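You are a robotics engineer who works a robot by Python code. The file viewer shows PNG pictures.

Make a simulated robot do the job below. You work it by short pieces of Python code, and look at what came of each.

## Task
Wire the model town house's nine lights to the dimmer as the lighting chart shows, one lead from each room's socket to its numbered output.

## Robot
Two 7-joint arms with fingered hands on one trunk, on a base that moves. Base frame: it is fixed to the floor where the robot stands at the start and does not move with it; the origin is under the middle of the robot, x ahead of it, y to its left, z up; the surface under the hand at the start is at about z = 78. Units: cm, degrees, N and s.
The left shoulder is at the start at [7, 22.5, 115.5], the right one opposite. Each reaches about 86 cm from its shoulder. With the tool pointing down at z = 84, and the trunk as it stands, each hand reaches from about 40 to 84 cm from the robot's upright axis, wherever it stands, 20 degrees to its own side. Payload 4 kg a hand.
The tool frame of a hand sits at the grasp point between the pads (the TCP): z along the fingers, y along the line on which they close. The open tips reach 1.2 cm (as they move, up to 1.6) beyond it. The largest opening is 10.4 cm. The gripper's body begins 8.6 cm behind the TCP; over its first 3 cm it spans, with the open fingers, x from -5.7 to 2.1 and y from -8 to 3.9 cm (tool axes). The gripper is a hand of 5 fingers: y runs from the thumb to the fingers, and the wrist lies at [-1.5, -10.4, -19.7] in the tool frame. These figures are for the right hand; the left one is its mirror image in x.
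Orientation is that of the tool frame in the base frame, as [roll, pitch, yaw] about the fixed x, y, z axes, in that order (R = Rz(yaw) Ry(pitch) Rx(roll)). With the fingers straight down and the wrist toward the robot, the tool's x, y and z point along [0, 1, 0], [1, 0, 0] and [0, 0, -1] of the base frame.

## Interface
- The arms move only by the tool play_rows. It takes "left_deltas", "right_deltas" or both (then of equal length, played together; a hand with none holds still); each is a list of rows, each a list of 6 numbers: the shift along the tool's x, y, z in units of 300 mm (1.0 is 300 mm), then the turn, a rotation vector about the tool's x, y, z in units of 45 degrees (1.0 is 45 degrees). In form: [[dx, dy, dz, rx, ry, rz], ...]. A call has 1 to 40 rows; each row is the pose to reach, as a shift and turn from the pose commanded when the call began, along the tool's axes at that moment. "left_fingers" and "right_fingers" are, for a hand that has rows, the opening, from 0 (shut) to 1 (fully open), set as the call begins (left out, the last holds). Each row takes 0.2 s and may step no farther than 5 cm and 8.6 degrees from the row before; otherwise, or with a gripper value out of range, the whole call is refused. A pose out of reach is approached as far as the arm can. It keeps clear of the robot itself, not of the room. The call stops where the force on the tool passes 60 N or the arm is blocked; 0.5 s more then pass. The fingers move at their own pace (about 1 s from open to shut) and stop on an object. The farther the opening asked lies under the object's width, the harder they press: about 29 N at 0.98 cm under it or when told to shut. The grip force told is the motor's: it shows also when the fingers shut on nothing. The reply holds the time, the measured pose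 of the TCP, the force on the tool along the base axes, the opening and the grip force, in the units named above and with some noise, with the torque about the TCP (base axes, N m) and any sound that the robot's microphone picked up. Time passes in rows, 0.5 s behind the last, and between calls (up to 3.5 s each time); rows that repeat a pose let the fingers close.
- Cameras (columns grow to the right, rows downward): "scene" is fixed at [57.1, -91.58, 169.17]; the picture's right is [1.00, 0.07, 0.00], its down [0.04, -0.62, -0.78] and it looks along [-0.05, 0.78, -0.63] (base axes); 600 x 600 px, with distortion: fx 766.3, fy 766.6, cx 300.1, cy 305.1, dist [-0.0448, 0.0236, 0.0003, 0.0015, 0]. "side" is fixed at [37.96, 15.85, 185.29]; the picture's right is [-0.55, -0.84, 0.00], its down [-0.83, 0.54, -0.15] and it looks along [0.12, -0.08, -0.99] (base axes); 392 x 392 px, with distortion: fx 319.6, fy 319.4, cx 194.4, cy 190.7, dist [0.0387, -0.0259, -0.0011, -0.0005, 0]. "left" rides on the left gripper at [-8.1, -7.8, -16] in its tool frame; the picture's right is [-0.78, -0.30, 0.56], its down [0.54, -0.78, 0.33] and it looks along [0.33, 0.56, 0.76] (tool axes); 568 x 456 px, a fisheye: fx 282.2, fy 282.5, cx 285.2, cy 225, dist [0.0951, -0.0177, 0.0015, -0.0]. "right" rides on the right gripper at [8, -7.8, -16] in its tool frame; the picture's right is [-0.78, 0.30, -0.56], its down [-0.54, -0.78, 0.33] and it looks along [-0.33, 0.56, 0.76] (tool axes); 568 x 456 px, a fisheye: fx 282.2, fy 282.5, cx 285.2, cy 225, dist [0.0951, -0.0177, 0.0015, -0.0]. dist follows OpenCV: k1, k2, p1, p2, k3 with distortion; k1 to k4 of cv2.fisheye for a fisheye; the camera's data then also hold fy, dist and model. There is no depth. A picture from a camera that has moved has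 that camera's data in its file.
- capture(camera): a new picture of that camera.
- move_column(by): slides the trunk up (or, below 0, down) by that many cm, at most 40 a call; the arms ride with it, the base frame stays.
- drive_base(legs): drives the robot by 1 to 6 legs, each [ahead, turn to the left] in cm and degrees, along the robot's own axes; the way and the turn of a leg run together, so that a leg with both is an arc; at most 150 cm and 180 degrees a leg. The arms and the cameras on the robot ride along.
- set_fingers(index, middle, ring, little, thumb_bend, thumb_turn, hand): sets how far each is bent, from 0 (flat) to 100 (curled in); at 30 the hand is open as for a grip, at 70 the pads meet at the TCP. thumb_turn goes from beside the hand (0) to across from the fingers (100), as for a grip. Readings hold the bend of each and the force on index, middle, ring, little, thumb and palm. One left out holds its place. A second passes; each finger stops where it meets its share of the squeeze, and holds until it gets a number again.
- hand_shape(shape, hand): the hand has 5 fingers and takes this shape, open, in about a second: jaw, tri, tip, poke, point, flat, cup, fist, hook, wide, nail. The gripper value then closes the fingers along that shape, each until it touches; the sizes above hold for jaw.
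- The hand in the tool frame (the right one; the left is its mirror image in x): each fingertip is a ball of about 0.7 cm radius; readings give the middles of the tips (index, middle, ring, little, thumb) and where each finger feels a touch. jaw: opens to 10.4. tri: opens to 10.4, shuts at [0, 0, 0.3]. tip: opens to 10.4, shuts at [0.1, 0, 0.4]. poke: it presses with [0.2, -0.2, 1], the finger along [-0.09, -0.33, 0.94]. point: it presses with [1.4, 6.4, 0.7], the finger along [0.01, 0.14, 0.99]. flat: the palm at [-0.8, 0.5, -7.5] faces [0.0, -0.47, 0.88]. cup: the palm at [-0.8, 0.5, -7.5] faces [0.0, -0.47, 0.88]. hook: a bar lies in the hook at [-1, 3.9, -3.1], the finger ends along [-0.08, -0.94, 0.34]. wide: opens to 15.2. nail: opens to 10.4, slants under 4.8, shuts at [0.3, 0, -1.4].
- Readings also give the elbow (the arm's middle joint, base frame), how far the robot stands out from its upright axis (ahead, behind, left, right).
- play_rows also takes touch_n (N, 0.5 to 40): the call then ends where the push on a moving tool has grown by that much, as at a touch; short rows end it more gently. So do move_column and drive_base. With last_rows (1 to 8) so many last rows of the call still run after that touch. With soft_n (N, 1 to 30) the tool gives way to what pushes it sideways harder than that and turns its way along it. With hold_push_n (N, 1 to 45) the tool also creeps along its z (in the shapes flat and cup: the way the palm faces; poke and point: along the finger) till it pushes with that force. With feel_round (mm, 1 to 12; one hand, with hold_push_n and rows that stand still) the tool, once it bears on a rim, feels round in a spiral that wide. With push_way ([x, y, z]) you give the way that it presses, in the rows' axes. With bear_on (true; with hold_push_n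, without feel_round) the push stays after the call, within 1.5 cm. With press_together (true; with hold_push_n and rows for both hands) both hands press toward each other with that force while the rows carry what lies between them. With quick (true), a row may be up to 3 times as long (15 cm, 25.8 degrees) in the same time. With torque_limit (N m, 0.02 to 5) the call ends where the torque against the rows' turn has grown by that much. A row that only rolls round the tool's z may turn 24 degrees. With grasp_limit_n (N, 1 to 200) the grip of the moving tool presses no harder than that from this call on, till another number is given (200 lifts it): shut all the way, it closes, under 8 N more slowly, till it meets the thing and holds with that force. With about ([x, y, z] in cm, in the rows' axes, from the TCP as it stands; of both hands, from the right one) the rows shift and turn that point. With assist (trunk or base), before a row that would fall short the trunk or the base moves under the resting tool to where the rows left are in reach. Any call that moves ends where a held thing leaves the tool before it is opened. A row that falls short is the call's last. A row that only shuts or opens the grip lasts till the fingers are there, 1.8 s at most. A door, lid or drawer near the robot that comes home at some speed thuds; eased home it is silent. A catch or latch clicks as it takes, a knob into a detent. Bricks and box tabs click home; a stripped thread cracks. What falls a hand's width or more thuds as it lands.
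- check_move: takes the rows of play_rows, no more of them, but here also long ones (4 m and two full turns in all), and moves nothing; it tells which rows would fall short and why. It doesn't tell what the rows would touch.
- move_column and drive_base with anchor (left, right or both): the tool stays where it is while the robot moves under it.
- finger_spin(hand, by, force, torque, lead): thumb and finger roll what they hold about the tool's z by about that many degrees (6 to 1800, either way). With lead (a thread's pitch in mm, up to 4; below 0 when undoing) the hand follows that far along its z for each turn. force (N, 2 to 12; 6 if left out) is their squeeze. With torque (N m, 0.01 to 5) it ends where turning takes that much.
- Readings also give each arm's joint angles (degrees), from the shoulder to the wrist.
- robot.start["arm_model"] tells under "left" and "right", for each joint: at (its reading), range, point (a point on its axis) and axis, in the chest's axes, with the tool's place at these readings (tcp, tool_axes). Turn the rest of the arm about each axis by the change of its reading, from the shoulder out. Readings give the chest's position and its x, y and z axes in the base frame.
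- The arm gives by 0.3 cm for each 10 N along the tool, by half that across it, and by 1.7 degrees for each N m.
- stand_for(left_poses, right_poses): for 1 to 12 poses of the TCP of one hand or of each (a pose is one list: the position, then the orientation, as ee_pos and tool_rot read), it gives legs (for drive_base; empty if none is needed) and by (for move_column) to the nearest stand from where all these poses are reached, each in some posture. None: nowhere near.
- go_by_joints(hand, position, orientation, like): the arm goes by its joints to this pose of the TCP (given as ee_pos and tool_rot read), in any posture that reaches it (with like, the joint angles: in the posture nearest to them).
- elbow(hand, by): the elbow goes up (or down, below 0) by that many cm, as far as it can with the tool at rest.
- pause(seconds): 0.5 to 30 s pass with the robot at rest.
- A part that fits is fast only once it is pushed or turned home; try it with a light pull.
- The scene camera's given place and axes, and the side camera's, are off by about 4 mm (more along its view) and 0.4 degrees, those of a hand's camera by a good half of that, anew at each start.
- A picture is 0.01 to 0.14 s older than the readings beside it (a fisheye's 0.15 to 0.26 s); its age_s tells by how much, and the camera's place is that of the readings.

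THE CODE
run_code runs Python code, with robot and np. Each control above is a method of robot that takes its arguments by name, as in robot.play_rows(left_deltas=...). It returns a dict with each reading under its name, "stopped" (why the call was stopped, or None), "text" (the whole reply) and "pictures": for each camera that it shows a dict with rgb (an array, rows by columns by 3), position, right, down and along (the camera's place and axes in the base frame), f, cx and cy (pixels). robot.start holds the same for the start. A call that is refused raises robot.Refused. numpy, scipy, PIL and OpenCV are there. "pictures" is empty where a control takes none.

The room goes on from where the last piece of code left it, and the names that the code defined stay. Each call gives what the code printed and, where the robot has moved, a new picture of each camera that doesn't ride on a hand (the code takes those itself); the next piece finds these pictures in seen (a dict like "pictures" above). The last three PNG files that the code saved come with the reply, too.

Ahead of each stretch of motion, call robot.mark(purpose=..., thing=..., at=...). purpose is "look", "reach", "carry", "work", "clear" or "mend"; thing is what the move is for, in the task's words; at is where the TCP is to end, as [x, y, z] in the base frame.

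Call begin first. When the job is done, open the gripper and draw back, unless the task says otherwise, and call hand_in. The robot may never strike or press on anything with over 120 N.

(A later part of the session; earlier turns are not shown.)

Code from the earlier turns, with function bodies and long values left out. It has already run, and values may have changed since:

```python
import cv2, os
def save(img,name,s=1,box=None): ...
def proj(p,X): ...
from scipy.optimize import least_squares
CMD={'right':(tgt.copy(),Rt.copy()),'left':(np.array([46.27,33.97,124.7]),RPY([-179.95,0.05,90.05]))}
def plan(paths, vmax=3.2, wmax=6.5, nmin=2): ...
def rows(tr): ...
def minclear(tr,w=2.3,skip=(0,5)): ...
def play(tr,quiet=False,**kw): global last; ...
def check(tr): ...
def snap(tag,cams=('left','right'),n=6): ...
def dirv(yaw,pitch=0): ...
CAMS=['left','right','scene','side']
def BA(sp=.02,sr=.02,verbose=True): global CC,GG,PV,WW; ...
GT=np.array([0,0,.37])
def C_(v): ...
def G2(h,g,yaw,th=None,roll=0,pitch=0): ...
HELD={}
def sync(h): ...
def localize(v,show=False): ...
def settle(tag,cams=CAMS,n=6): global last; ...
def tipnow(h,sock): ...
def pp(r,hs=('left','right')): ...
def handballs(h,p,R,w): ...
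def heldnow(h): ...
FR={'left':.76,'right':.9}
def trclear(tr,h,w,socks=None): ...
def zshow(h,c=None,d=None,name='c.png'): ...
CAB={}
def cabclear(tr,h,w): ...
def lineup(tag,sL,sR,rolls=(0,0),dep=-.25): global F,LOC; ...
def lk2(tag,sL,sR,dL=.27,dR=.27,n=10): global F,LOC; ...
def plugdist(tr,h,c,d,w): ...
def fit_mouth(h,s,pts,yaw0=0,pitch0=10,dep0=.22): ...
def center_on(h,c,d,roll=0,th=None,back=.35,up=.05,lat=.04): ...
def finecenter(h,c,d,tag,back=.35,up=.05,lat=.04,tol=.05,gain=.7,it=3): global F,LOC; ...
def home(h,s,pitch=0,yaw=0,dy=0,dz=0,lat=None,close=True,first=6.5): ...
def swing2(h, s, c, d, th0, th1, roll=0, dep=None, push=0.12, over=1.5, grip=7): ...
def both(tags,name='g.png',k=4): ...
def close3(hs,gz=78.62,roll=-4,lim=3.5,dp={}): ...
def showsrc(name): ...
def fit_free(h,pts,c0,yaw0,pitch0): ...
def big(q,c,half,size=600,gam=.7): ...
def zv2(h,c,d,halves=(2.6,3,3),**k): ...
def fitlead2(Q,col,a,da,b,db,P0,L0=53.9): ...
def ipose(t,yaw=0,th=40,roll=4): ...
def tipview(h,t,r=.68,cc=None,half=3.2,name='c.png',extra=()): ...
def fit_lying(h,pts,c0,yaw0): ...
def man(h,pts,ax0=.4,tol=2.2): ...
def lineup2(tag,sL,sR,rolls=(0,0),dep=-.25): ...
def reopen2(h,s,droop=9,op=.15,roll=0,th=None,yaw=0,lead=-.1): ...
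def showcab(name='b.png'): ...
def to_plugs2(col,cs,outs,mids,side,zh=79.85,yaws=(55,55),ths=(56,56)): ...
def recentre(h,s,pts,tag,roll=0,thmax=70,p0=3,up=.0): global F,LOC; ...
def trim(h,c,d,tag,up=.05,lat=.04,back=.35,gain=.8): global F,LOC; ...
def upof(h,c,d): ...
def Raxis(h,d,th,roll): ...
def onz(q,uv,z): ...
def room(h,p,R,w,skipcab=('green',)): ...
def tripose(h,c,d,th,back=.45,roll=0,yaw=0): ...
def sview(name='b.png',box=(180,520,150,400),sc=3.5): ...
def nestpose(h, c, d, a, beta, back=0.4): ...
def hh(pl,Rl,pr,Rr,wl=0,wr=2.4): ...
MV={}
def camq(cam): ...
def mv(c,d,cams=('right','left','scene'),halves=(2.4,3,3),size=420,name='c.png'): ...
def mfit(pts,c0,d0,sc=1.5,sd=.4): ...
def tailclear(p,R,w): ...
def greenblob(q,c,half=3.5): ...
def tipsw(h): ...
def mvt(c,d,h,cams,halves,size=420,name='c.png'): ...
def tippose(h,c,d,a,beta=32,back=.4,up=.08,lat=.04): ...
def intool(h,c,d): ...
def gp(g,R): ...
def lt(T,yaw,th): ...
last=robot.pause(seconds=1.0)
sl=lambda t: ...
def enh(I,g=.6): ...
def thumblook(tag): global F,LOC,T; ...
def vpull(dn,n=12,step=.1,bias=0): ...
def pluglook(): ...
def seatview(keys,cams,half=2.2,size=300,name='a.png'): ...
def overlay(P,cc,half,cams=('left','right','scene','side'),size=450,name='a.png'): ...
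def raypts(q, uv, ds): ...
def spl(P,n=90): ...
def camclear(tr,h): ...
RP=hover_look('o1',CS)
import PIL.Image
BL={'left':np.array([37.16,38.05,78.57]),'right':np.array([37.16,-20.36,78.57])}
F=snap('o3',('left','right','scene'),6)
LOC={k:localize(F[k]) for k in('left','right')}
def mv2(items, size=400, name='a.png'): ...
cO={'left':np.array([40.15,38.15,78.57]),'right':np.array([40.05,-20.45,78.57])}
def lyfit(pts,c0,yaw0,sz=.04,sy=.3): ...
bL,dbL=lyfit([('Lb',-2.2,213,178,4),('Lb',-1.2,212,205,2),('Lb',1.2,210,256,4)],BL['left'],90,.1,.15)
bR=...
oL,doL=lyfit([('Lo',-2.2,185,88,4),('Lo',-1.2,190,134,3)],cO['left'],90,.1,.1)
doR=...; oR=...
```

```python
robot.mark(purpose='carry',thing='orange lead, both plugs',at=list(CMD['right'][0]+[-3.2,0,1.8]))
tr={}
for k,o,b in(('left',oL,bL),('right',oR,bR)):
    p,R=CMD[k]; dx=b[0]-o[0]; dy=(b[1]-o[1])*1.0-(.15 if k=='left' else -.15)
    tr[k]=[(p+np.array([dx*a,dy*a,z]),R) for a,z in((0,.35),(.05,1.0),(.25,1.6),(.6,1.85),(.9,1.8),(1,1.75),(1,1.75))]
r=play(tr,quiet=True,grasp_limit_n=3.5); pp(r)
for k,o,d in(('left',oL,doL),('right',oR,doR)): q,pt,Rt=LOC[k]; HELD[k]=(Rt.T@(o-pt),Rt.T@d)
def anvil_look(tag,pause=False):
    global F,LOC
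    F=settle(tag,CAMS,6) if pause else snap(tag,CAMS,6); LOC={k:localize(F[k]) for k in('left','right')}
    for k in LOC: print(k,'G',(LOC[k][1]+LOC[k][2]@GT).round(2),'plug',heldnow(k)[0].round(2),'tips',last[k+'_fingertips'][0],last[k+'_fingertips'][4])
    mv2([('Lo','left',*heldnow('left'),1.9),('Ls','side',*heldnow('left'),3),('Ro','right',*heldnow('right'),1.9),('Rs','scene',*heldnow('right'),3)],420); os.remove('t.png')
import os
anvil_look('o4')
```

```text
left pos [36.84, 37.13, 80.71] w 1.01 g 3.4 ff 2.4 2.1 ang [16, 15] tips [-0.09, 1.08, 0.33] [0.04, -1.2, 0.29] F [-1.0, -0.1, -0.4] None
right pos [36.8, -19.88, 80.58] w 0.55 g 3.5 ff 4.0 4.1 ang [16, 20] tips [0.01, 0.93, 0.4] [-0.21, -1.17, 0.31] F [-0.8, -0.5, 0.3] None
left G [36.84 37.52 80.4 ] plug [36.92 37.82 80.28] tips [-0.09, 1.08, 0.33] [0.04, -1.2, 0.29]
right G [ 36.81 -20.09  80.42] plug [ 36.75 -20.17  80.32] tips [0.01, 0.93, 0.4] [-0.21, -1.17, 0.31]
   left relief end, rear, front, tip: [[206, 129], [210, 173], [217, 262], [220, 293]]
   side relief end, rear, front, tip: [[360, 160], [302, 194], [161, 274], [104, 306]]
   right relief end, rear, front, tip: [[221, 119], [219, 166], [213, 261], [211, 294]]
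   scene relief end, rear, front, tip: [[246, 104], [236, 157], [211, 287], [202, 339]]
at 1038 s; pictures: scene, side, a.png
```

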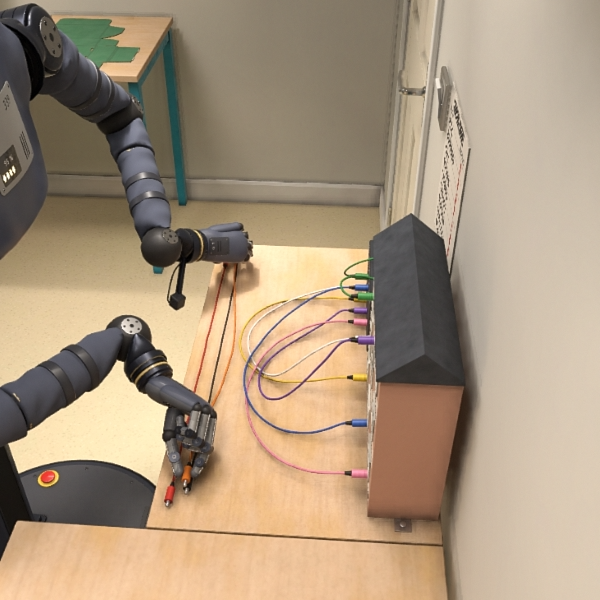

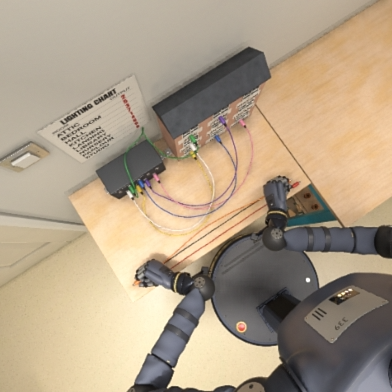

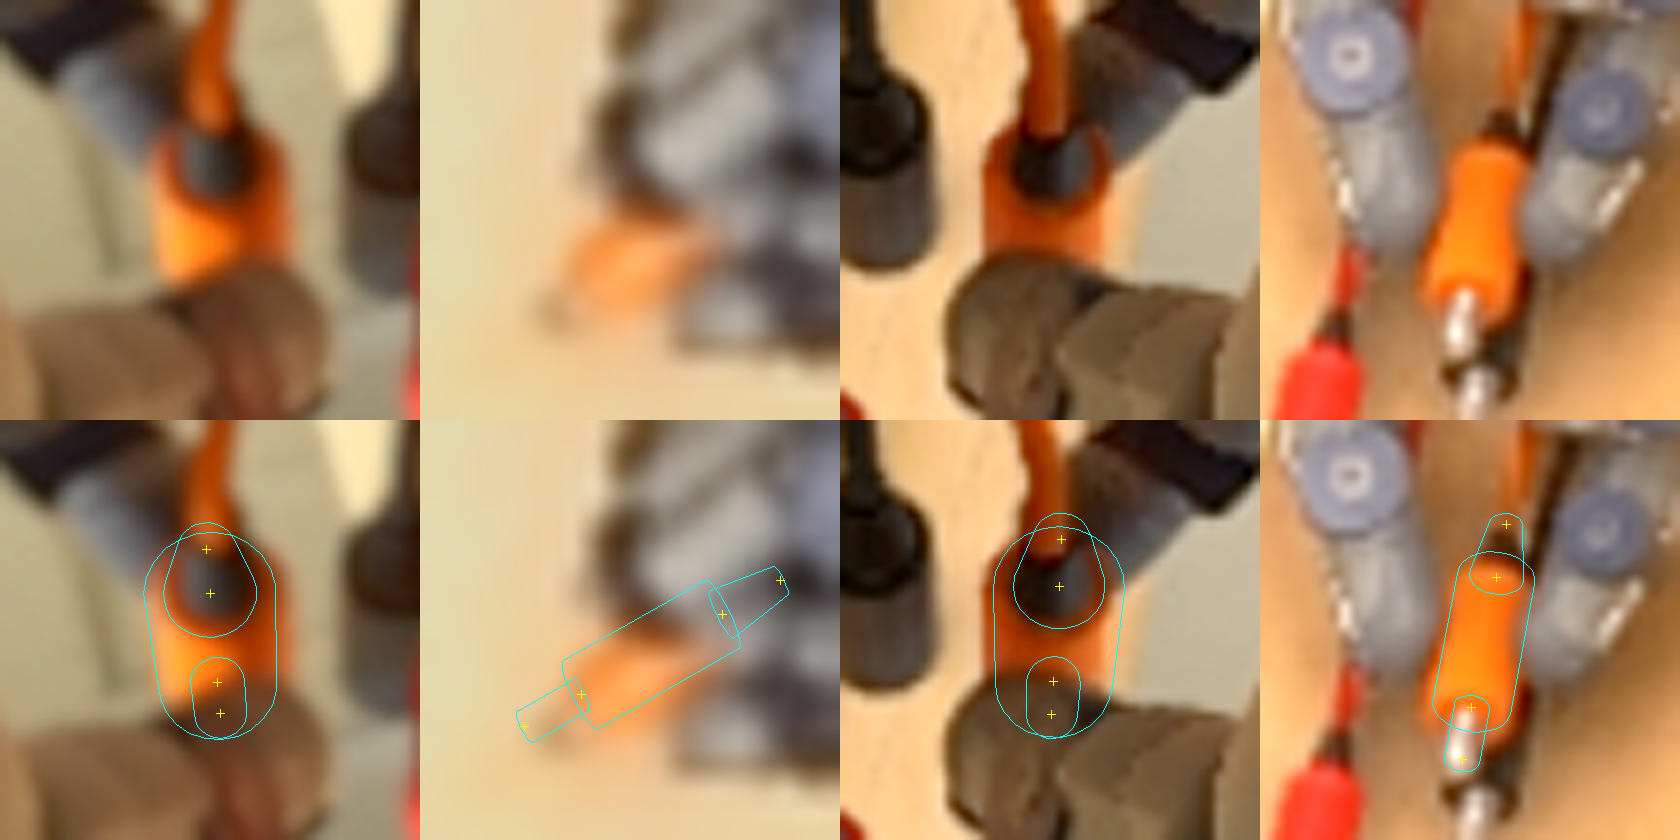

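```python
def heldfit(h,pts,sax=.08):
    c0,d0=heldnow(h); q,pt,Rt=LOC[h]; lat=Rt[:,1]; up=np.cross(d0,lat); up*=np.sign(up[2])
    def par(x):
        d=d0+np.radians(x[3])*lat+np.radians(x[4])*up; return c0+x[0]*d0+x[1]*lat+x[2]*up,d/np.linalg.norm(d)
    def f(x):
        c,d=par(x); e=[]
        for cam,s,u,v,sg in pts:
            qq,u0,v0,k=MV[cam]; e+=list((((proj(qq,c+d*s)-[u0,v0]+.5)*k-.5)-[u,v])/sg)
        return np.r_[e,x/np.array([sax,.12,.25,3,5])]
    s=least_squares(f,np.zeros(5)); c,d=par(s.x); HELD[h]=(Rt.T@(c-pt),Rt.T@d)
    print(h,'res',s.fun.round(1),'c',c.round(2),'yaw,pitch',np.degrees([np.arctan2(d[1],d[0]),np.arcsin(d[2])]).round(1)); intool(h,c,d); return c,d
oL,doL=heldfit('left',[('Lo',-2.2,212,122,4),('Lo',-1.2,219,168,3),('Lo',1.2,228,260,7)])
oR,doR=heldfit('right',[('Ro',-2.2,208,120,4),('Ro',-1.2,207,167,3),('Ro',1.2,205,262,7),('Rs',-1.2,232,160,8),('Rs',1.2,210,292,5),('Rs',2.15,201,340,5)])
bL,dbL=lyfit([('Lo',-1.2,398,152,5),('Lo',1.2,392,245,6)],bL,88.6,.1,.1)
bR,dbR=lyfit([('Ro',-1.2,37,130,4),('Ro',1.2,47,220,5),('Rs',1.2,219,378,5)],bR,-89.3,.1,.1)
```

```text
left res [ 0.3  0.2 -0.3 -0.1  0.1  0.  -0.   0.  -0.4 -0.3 -0.1] c [36.94 37.82 80.18] yaw,pitch [86.6 -0.6]
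   in tool: across 0.06 up -0.23 pinch behind middle 0.31  angle to fingers 31.0  yaw 3.2
right res [-0.   0.1  0.  -0.1  0.1 -0.   0.3  0.1  0.  -0.5 -0.1  0.4  0.  -0.3 -0.3  0.1  0.1] c [ 36.72 -20.17  80.24] yaw,pitch [-88.1   0.5]
   in tool: across -0.11 up -0.17 pinch behind middle 0.08  angle to fingers 32.5  yaw 1.9
res [ 0.4 -0.1 -0.4  0.1  0.   0.1 -0.1  0.3] c [36.78 38.05 78.6 ] yaw 86.8
res [-0.7 -0.2  0.4  0.7  0.8 -0.7  0.  -0.8  0.1  0.6] c [ 36.79 -20.42  78.63] yaw -87.5
at 1038 s; pictures: none, as the robot has not moved
```

```python
robot.mark(purpose='work',thing='seat the orange plugs in the middle of the pinch',at=list(CMD['right'][0]+[.06,0,-.68]))
tr={}
for k,dx,dz in(('left',-.16,-.68),('right',.06,-.68)):
    p,R=CMD[k]; tr[k]=[(p+np.array([dx*a,0,dz*z]),R) for a,z in((.7,.3),(1,.55),(1,.75),(1,.9),(1,1),(1,1),(1,1))]
r=play(tr,quiet=True,grasp_limit_n=1.5); pp(r)
anvil_look('o5')
```

```text
left pos [36.58, 37.22, 80.01] w 1.06 g 1.7 ff 1.1 1.2 ang [-14, -5] tips [-0.16, 1.19, 0.42] [0.1, -1.29, 0.33] F [-0.43, -0.2, 1.11] None
right pos [36.84, -19.68, 79.96] w 0.36 g 1.6 ff 2.7 2.8 ang [-6, 16] tips [0.1, 1.02, 0.51] [-0.2, -1.18, 0.3] F [-0.03, -0.12, 2.43] None
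left G [36.62 37.51 79.77] plug [36.71 37.81 79.54] tips [-0.16, 1.19, 0.42] [0.1, -1.29, 0.33]
right G [ 36.89 -20.04  79.77] plug [ 36.8  -20.12  79.6 ] tips [0.1, 1.02, 0.51] [-0.2, -1.18, 0.3]
   left relief end, rear, front, tip: [[205, 123], [210, 168], [221, 260], [224, 292]]
   side relief end, rear, front, tip: [[354, 165], [296, 199], [157, 280], [102, 312]]
   right relief end, rear, front, tip: [[215, 120], [215, 167], [213, 262], [212, 294]]
   scene relief end, rear, front, tip: [[244, 104], [234, 157], [210, 286], [200, 338]]
at 1039 s; pictures: scene, side, a.png
```

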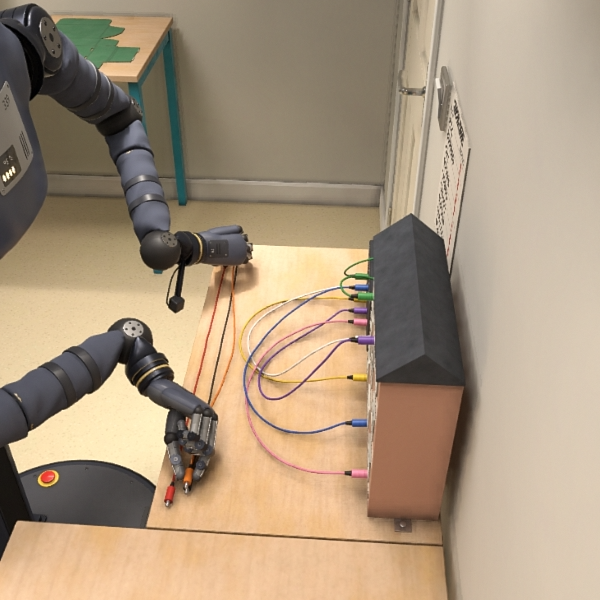

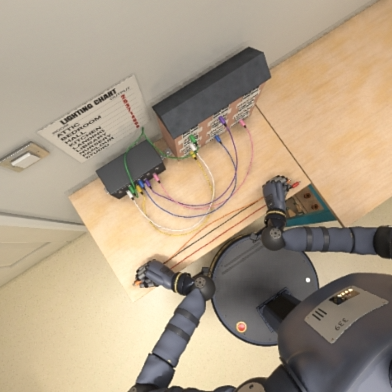

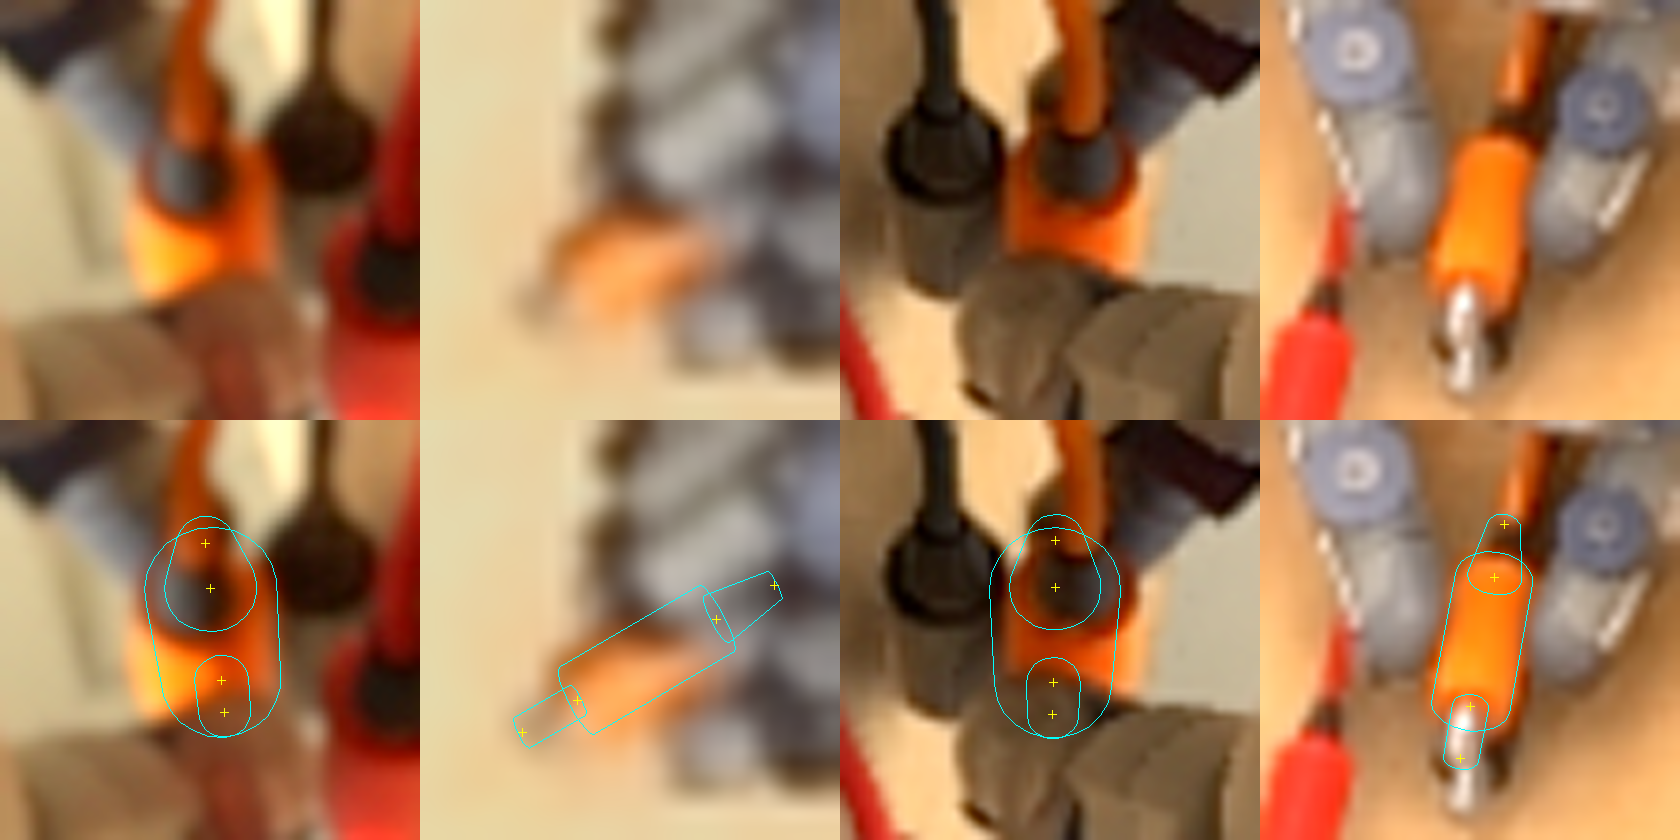

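```python
robot.mark(purpose='carry',thing='orange lead, plugs to output 1 and the landing socket',at=list(WW['LANDING']+[-3.5,0,.4]))
tr={}
for k,sg in(('left',1),('right',-1)):
    p,R=CMD[k]; tr[k]=[(p+[0,-sg*a,b],R) for a,b in((0,0),(0,0),(0,.12),(.05,.4),(.2,.9),(.35,1.3))]
r=play(tr,quiet=True,grasp_limit_n=4); pp(r)
anvil_look('o6')
```

```text
left pos [36.55, 36.8, 81.26] w 1.07 g 3.1 ff 2.3 2.3 ang [1, 3] tips [-0.11, 1.06, 0.38] [0.12, -1.17, 0.3] F [0.0, -0.9, 0.6] None
right pos [36.8, -19.4, 81.22] w 0.37 g 3.6 ff 3.6 3.6 ang [4, 3] tips [0.1, 1.02, 0.51] [-0.15, -1.2, 0.36] F [0.3, 0.8, -0.9] None
left G [36.58 37.14 80.91] plug [36.68 37.44 80.68] tips [-0.11, 1.06, 0.38] [0.12, -1.17, 0.3]
right G [ 36.8  -19.77  80.9 ] plug [ 36.71 -19.85  80.72] tips [0.1, 1.02, 0.51] [-0.15, -1.2, 0.36]
   left relief end, rear, front, tip: [[205, 123], [210, 168], [221, 260], [224, 292]]
   side relief end, rear, front, tip: [[364, 162], [306, 196], [165, 279], [110, 311]]
   right relief end, rear, front, tip: [[215, 120], [215, 167], [213, 262], [212, 294]]
   scene relief end, rear, front, tip: [[244, 100], [234, 152], [210, 281], [200, 333]]
at 1041 s; pictures: scene, side, a.png
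```

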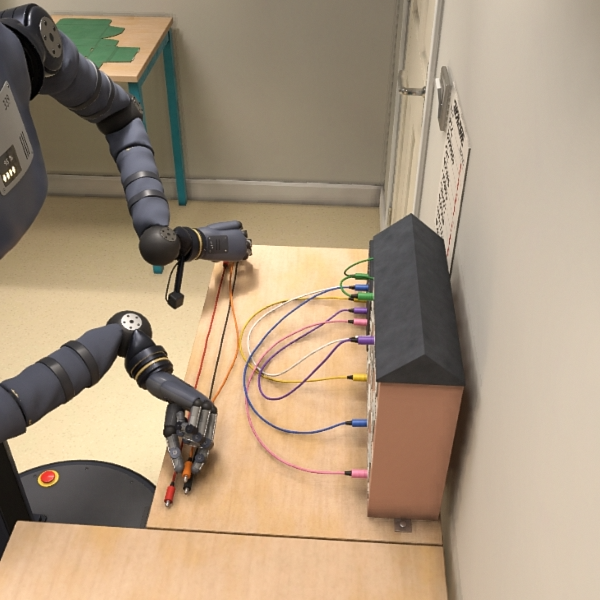

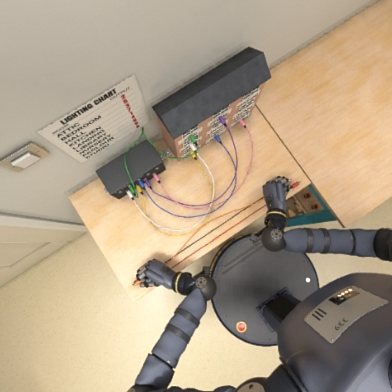

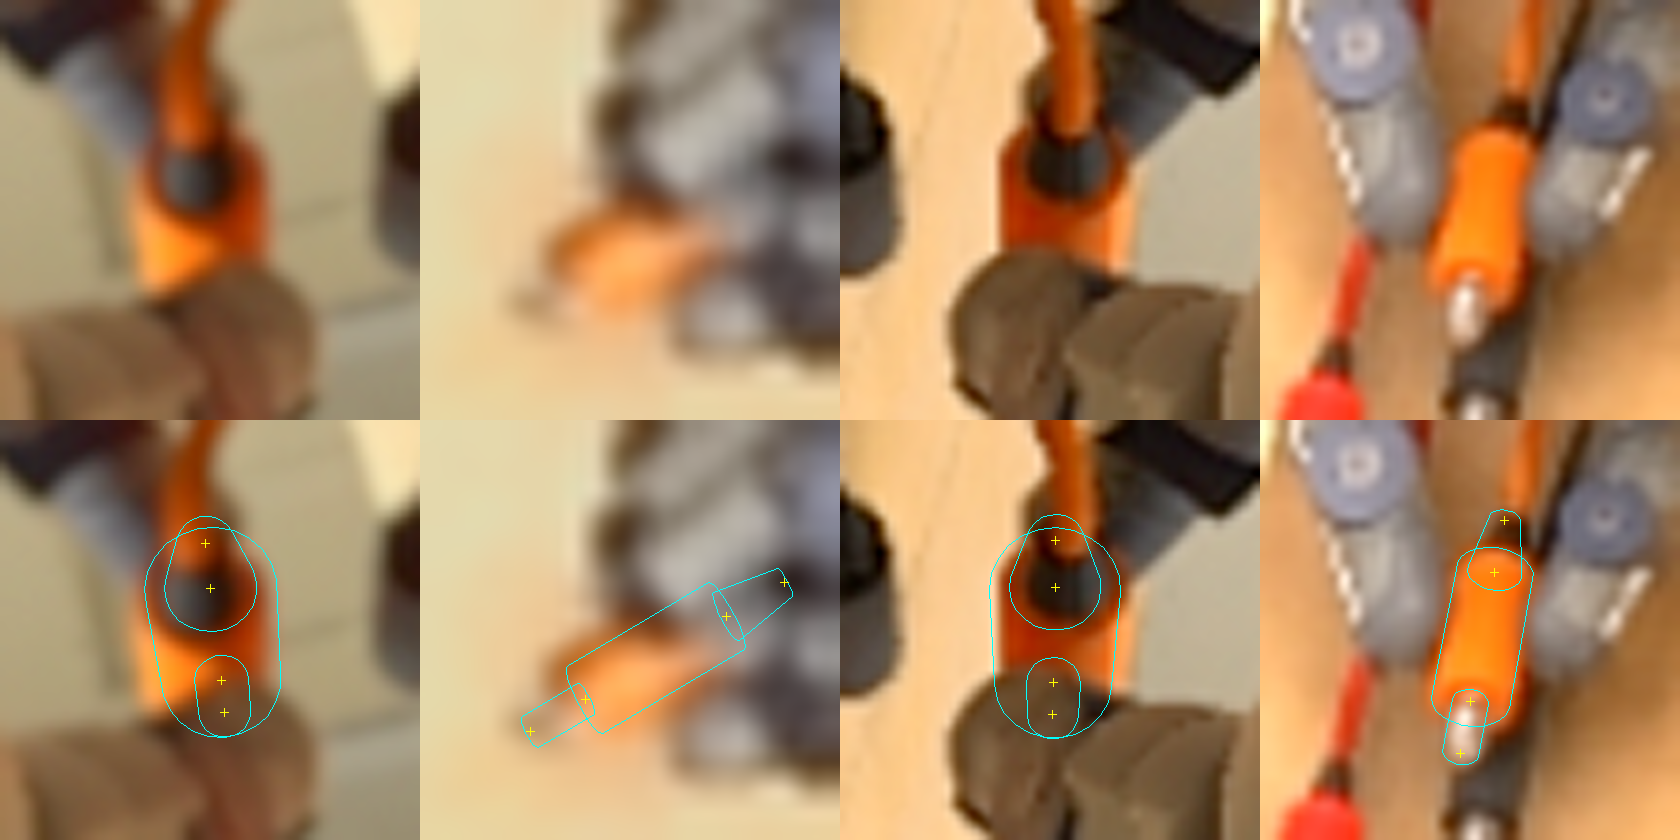

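```python
oL,doL=heldfit('left',[('Lo',-2.2,192,134,4),('Lo',-1.2,199,178,3),('Lo',1.2,207,266,7)])
oR,doR=heldfit('right',[('Ro',-2.2,229,120,4),('Ro',-1.2,226,164,3),('Ro',1.2,223,258,7),('Rs',-1.2,232,148,8),('Rs',1.2,212,281,5),('Rs',2.15,203,328,5)])
for th in(58,65,72):
    for ro in(0,-12,-25):
        p,R=G2('right',WW['LANDING']+[-1.35,0,.1],0,th,ro); P,rr=handballs('right',p,R,.7)
        C=CAB['purple']; sel=(np.linalg.norm(P[:,None,[0,2]]-C[None,:,[0,2]],axis=2)<rr[:,None]+.17); ymax=max([(P[i,1]+rr[i]) for i in range(len(P)) if sel[i].any()],default=None)
        print(th,ro,room('right',p,R,1.6,skipcab=()),'y reach at purple',round(ymax,1),camclear({'right':[(p,R)]},'right'),robot.check_move(**rows({'right':[(p,R)]}))['text'][:0])
for th in(50,58,65):
    for ro in(0,-5,-12):
        p,R=G2('left',WW[1]+[-1.55,0,.1],0,th,ro); print('L',th,ro,room('left',p,R,1.6,skipcab=()),camclear({'left':[(p,R)]},'left'))
showsrc('aim'); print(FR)
```

```text
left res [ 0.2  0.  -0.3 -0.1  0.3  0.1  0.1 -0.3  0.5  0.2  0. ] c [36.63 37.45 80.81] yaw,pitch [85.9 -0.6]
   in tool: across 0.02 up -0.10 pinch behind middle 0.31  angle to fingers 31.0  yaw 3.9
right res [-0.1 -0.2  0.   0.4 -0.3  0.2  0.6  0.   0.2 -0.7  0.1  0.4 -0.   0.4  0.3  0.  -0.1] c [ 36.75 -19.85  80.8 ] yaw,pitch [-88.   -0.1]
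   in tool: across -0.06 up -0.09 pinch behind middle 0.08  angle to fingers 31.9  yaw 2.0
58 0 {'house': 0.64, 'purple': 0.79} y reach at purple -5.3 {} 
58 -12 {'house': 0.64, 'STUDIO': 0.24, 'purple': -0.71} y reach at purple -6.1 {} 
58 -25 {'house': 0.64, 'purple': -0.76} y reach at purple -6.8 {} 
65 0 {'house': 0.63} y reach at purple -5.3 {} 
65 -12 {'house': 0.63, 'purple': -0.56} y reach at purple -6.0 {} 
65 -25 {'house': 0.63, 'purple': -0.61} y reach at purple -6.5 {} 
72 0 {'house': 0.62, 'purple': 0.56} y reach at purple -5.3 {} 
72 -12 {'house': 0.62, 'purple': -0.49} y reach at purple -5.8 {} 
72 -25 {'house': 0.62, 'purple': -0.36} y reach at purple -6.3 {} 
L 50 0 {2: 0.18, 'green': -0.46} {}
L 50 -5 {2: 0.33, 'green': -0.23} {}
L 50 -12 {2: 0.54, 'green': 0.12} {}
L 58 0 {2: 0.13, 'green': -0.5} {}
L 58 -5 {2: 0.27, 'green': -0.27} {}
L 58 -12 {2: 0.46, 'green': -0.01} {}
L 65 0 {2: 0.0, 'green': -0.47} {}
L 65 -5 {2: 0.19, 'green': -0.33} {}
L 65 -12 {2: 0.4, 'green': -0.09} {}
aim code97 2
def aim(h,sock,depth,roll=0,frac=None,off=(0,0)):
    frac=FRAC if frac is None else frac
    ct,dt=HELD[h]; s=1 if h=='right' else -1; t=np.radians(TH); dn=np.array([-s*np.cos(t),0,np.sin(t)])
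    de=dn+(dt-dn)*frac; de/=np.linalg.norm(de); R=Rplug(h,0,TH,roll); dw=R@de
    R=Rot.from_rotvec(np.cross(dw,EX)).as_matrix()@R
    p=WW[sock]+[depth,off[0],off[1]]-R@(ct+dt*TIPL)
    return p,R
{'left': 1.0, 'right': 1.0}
at 1041 s; pictures: scene, side
```

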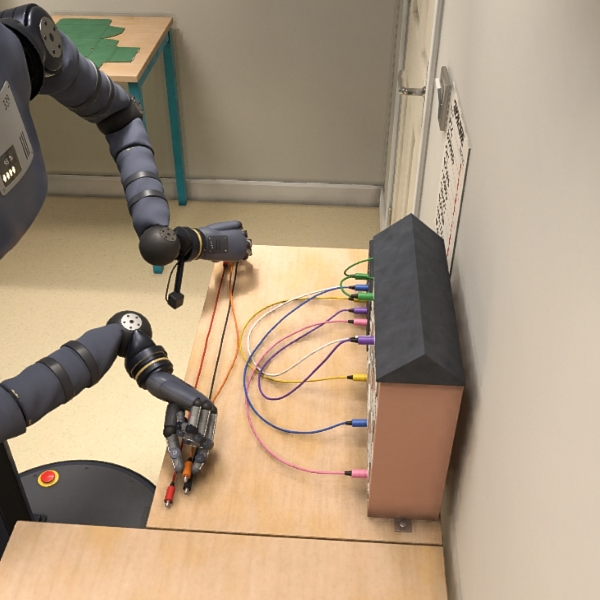

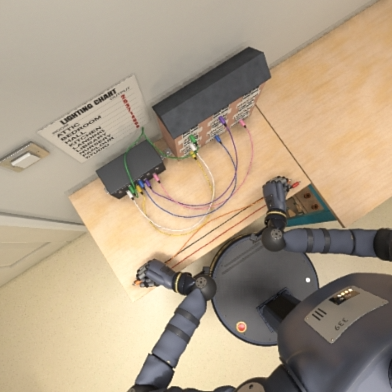

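```python
sync('left'); sync('right')
eL=WW[1]+[-3.15,0,.15]; eR=WW['LANDING']+[-3.0,0,.15]
W={'left':[G2('left',[36.7,36.4,86],82,roll=-3),G2('left',[37.5,34.2,95],66),G2('left',[45,30,96],38,roll=-3),G2('left',[53,28.2,91.5],10,roll=-7),G2('left',[57.3,27.5,87.2],2,roll=-8),G2('left',eL,0,roll=-8)],
   'right':[G2('right',[36.9,-19.2,86],-82,roll=-3),G2('right',[37.7,-17.8,95],-66),G2('right',[45,-17.5,96.5],-38),G2('right',[53.5,-16.5,93],-9),G2('right',[58,-13.8,90.5],-1),G2('right',eR,0)]}
tr=plan(W,vmax=2.5,wmax=5.8)
for k in tr: tr[k].append(tr[k][-1])
c_=check(tr); print(len(tr['left']),c_,minclear(tr,.7),[trclear(tr,k,.7) for k in tr],[cabclear(tr,k,.7) for k in tr],[camclear(tr,k) for k in tr])
def rel(k,p,R): return p+R@(HELD[k][0]-2.2*HELD[k][1]),R@HELD[k][1]
for a,b in list(zip(tr['left'],tr['right']))[::3]:
    (A,da),(B,db)=rel('left',*a),rel('right',*b); print(A.round(1),B.round(1),np.linalg.norm(A-B).round(1),(np.linalg.norm(A-3*da-B+3*db)+6).round(1))
```

```text
27 every row is in reach {'left': {'dimmer': (3.77, 1, 25), 'table': (3.92, 1, 0)}, 'right': {'house': (3.62, 1, 25), 'table': (3.91, 1, 0)}} [(0.92, 2, 'cable', 26), (-0.7, 'STUDIO', 'cable', 22)] [{'green': (0.6, 25, [59.0, 23.0, 88.0])}, {'purple': (-0.67, 22, [56.0, -10.0, 94.0])}] [{}, {}]
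[36.4 35.1 81.8] [ 36.6 -17.6  81.8] 52.7 52.7
[36.3 34.5 86. ] [ 36.5 -17.1  86. ] 51.6 51.8
[36.4 33.4 92.7] [ 36.5 -16.2  92.6] 49.6 50.0
[37.7 31.5 95.4] [ 37.7 -16.   95.6] 47.5 48.5
[42.5 29.2 95.9] [ 42.3 -16.2  96.4] 45.4 47.7
[46.9 28.4 94.6] [ 46.8 -16.5  95.4] 44.8 48.7
[51.2 28.  91.4] [ 51.4 -16.3  92.9] 44.3 49.6
[55.2 27.6 87.3] [ 55.7 -14.1  90.5] 41.8 47.9
[57.6 27.2 85.5] [ 57.6 -10.6  89.8] 38.0 44.3
at 1041 s; pictures: scene, side
```

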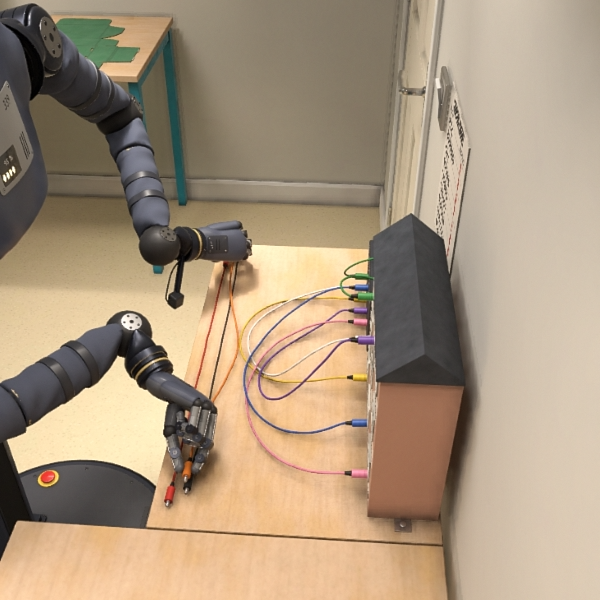

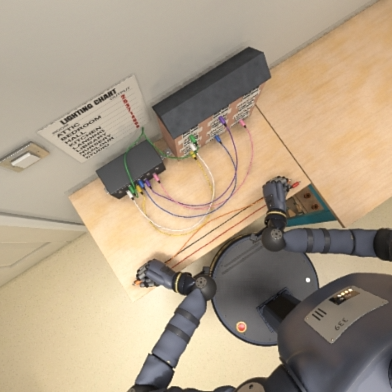

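```python
W['left']=[G2('left',[36.7,36.0,86],82,roll=-3),G2('left',[37.5,33,95],66),G2('left',[45,27.6,96],38,roll=-3),G2('left',[52.5,26.0,91.5],10,roll=-7),G2('left',[57,26.6,87.4],2,roll=-8),G2('left',eL,0,roll=-8)]
W['right'][3]=G2('right',[53.5,-15.8,93],-9)
tr=plan(W,vmax=2.3,wmax=5.5)
for k in tr: tr[k].append(tr[k][-1])
c_=check(tr); print(len(tr['left']),c_,[cabclear(tr,k,.7) for k in tr]); assert 'every row' in c_
robot.mark(purpose='carry',thing='orange lead, plugs to output 1 and the landing socket',at=list(W['right'][-1][0]))
r=play(tr,quiet=True,grasp_limit_n=5); pp(r); print([np.round(r[k+'_joint angles']) for k in tr])
F=settle('o7',CAMS,10); LOC={k:localize(F[k],True) for k in('left','right')}
for k,s,nm in(('left',1,'b.png'),('right','LANDING','c.png')): print(k,tipnow(k,s),LOC[k][1].round(2),CMD[k][0].round(2)); zshow(k,name=nm)
save(np.hstack([cv2.resize(F[k]['rgb'],None,fx=1.5,fy=1.5) for k in('left','right')]),'a.png')
```

```text
28 every row is in reach [{'green': (0.6, 26, [59.0, 23.0, 88.0])}, {'purple': (-0.71, 23, [56.0, -10.0, 94.0])}]
left pos [59.54, 26.98, 85.67] w 0.98 g 3.2 ff 2.2 2.1 ang [-1, 1] tips [-0.11, 1.06, 0.38] [0.09, -1.18, 0.17] F [0.1, 0.3, 0.0] None
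right pos [59.66, -9.49, 90.29] w 0.22 g 4.9 ff 6.1 6.0 ang [1, 12] tips [0.09, 0.99, 0.51] [-0.06, -1.12, 0.31] F [0.3, -0.8, -1.1] None
[array([ 11.,  42., -25.,  82., -64.,  31.,  37.]), array([ 41.,  42., -70.,  98.,  18., -19., -31.])]
  localize left [ 0.08 -0.03  0.01  0.01  0.04  0.01] 4 pts, median err 0.12 max 0.2
  localize right [ 0.01 -0.01  0.05 -0.02 -0.01 -0.01] 15 pts, median err 0.1 max 0.5
left [-0.85 -0.22  0.19] [59.45 27.02 85.62] [59.6  27.02 85.47]
   left relief end, rear, front, tip: [[208, 130], [214, 181], [227, 285], [231, 321]]
   right relief end, rear, front, tip: [[259, 34], [245, 121], [211, 324], [198, 401]]
   scene relief end, rear, front, tip: [[34, 208], [119, 216], [325, 233], [406, 241]]
right [-0.67  0.01  0.24] [59.8  -9.35 90.28] [59.7  -9.35 90.09]
   right relief end, rear, front, tip: [[223, 122], [220, 175], [214, 285], [212, 322]]
   left relief end, rear, front, tip: [[185, 41], [203, 124], [246, 319], [263, 394]]
   scene relief end, rear, front, tip: [[29, 216], [118, 218], [332, 225], [417, 227]]
at 1048 s; pictures: scene, side, b.png, c.png, a.png
```

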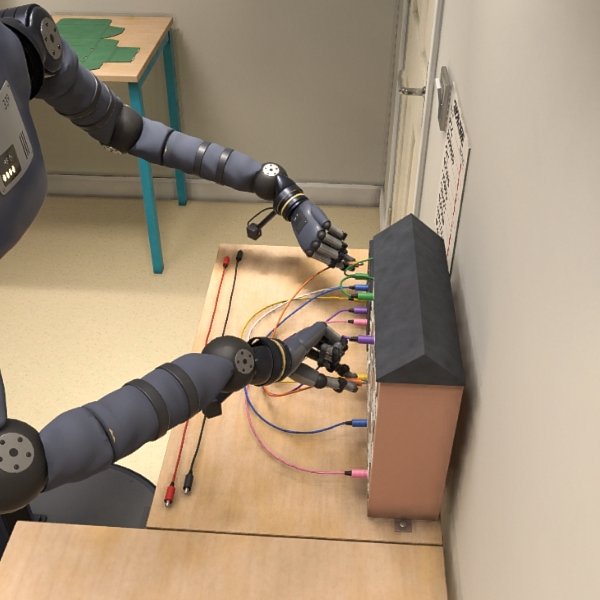

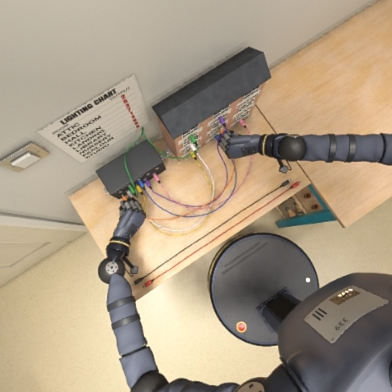

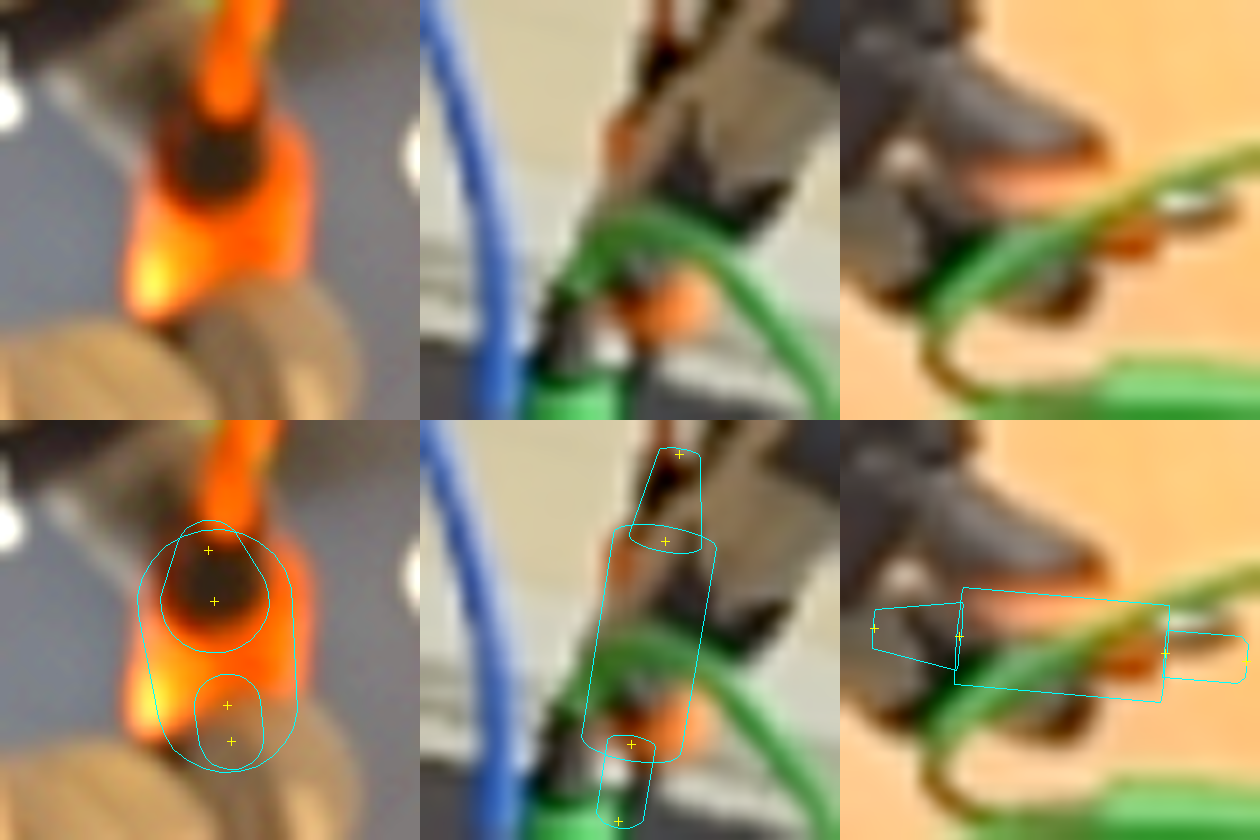

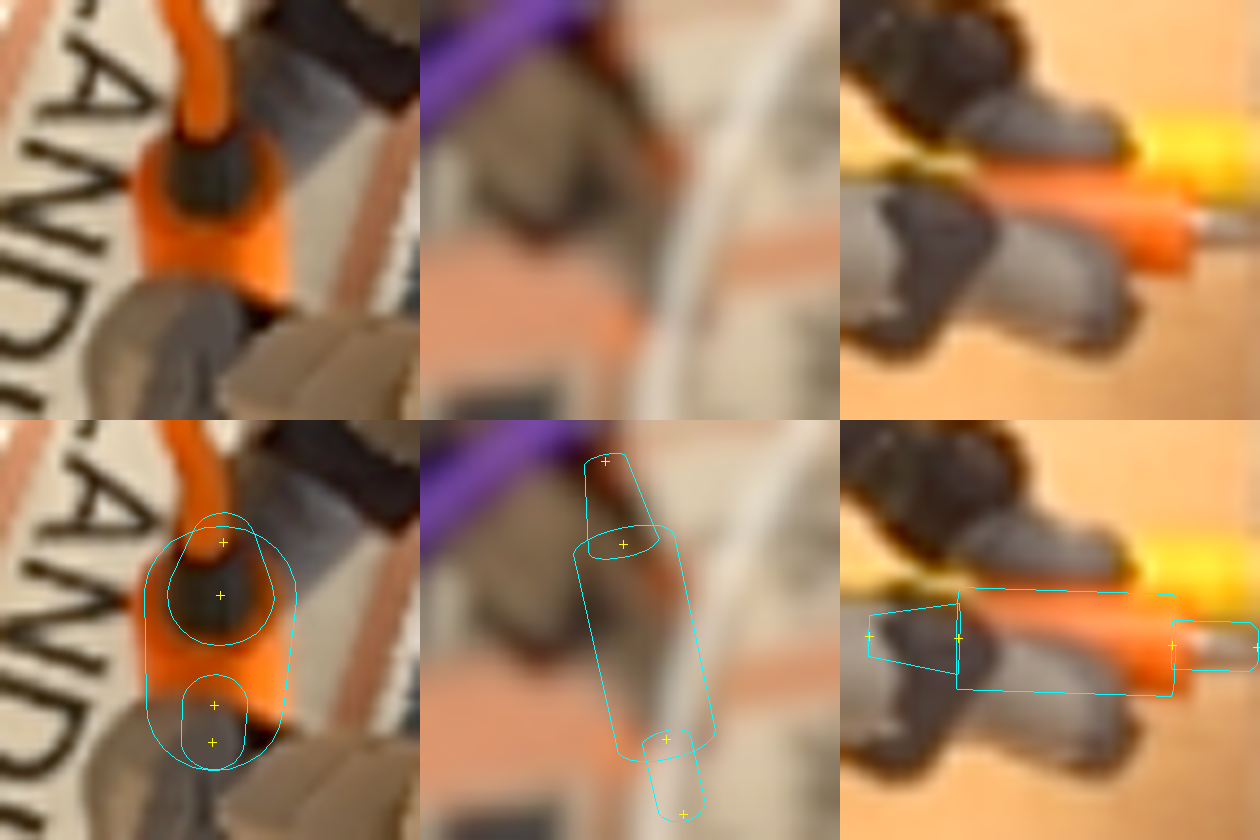

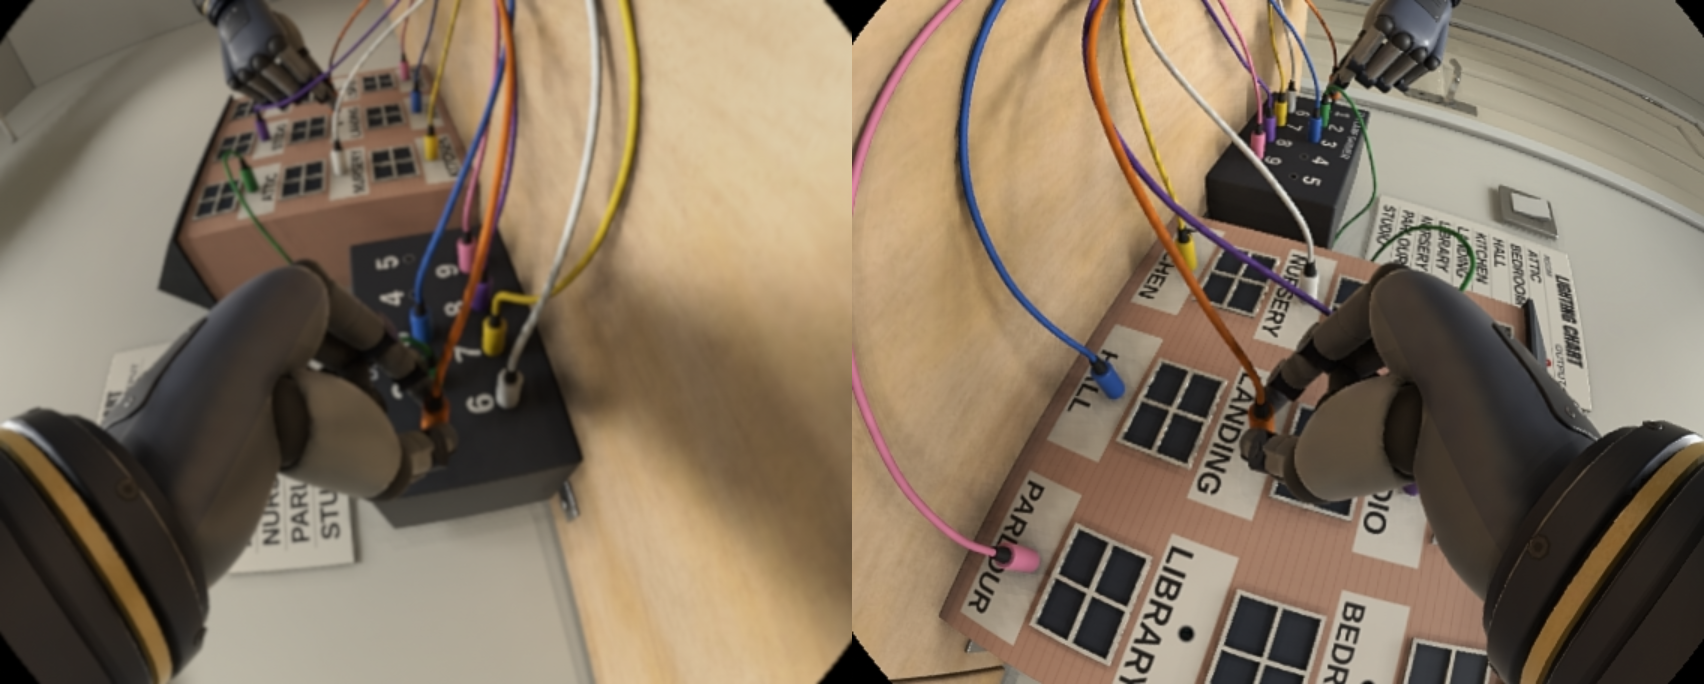

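```python
cL,dL=man('left',[('left',-2.2,228,102,5),('left',-1.2,220,165,3),('left',1.2,208,283,7),('right',1.2,236,320,10),('scene',-1.2,120,196,9),('scene',1.2,320,210,7),('scene',2.15,400,212,5)],.3); print(upof('left',cL,dL),tipnow('left',1)); zshow('left',name='b.png')
cR,dR=man('right',[('right',-2.2,207,128,5),('right',-1.2,209,178,3),('right',1.2,212,290,7),('scene',-1.2,136,213,8),('scene',1.2,351,223,5)],.25); print(upof('right',cR,dR),tipnow('right','LANDING')); zshow('right',name='c.png')
```

```text
left x [-0.06  0.15  0.12  1.93  4.36] sd [0.04 0.03 0.02 1.06 0.8 ] res [-0.5  0.6  0.1 -0.   0.2  0.7  0.3  0.1 -0.9  2.1 -0.3  0.3 -0.  -0.2 -0.2  1.5  0.6  0.3  0.5] 
   c [59.98 26.91 85.37] yaw,pitch [-1.5  4.8] tip [62.12 26.85 85.55]
   plug from G: across 0.06 (want .04) up -0.08 (want -.05) pinch behind middle 0.22
(np.float64(-0.08268874463039186), np.float64(0.06490730832529513)) [-0.94 -0.14  0.42]
   left relief end, rear, front, tip: [[226, 105], [220, 165], [209, 288], [206, 330]]
   right relief end, rear, front, tip: [[231, 27], [225, 114], [212, 318], [207, 396]]
   scene relief end, rear, front, tip: [[42, 225], [127, 224], [334, 221], [416, 220]]
right x [0.06 0.03 0.04 2.14 1.35] sd [0.05 0.03 0.03 1.07 1.03] res [ 0.2 -0.5  0.   0.4 -0.1 -0.2  0.1  1.  -0.  -0.1  0.1  0.3  0.2  0.4  0.2] 
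   c [60.4  -9.37 89.93] yaw,pitch [1.9 1.3] tip [62.55 -9.3  89.97]
   plug from G: across -0.03 (want .04) up -0.16 (want -.05) pinch behind middle 0.28
(np.float64(-0.16023491254373684), np.float64(-0.027092216104044678)) [-0.46  0.05  0.23]
   right relief end, rear, front, tip: [[217, 113], [218, 169], [221, 283], [222, 322]]
   left relief end, rear, front, tip: [[185, 43], [201, 127], [238, 323], [253, 397]]
   scene relief end, rear, front, tip: [[21, 222], [110, 223], [324, 225], [409, 226]]
at 1048 s; pictures: b.png, c.png
```

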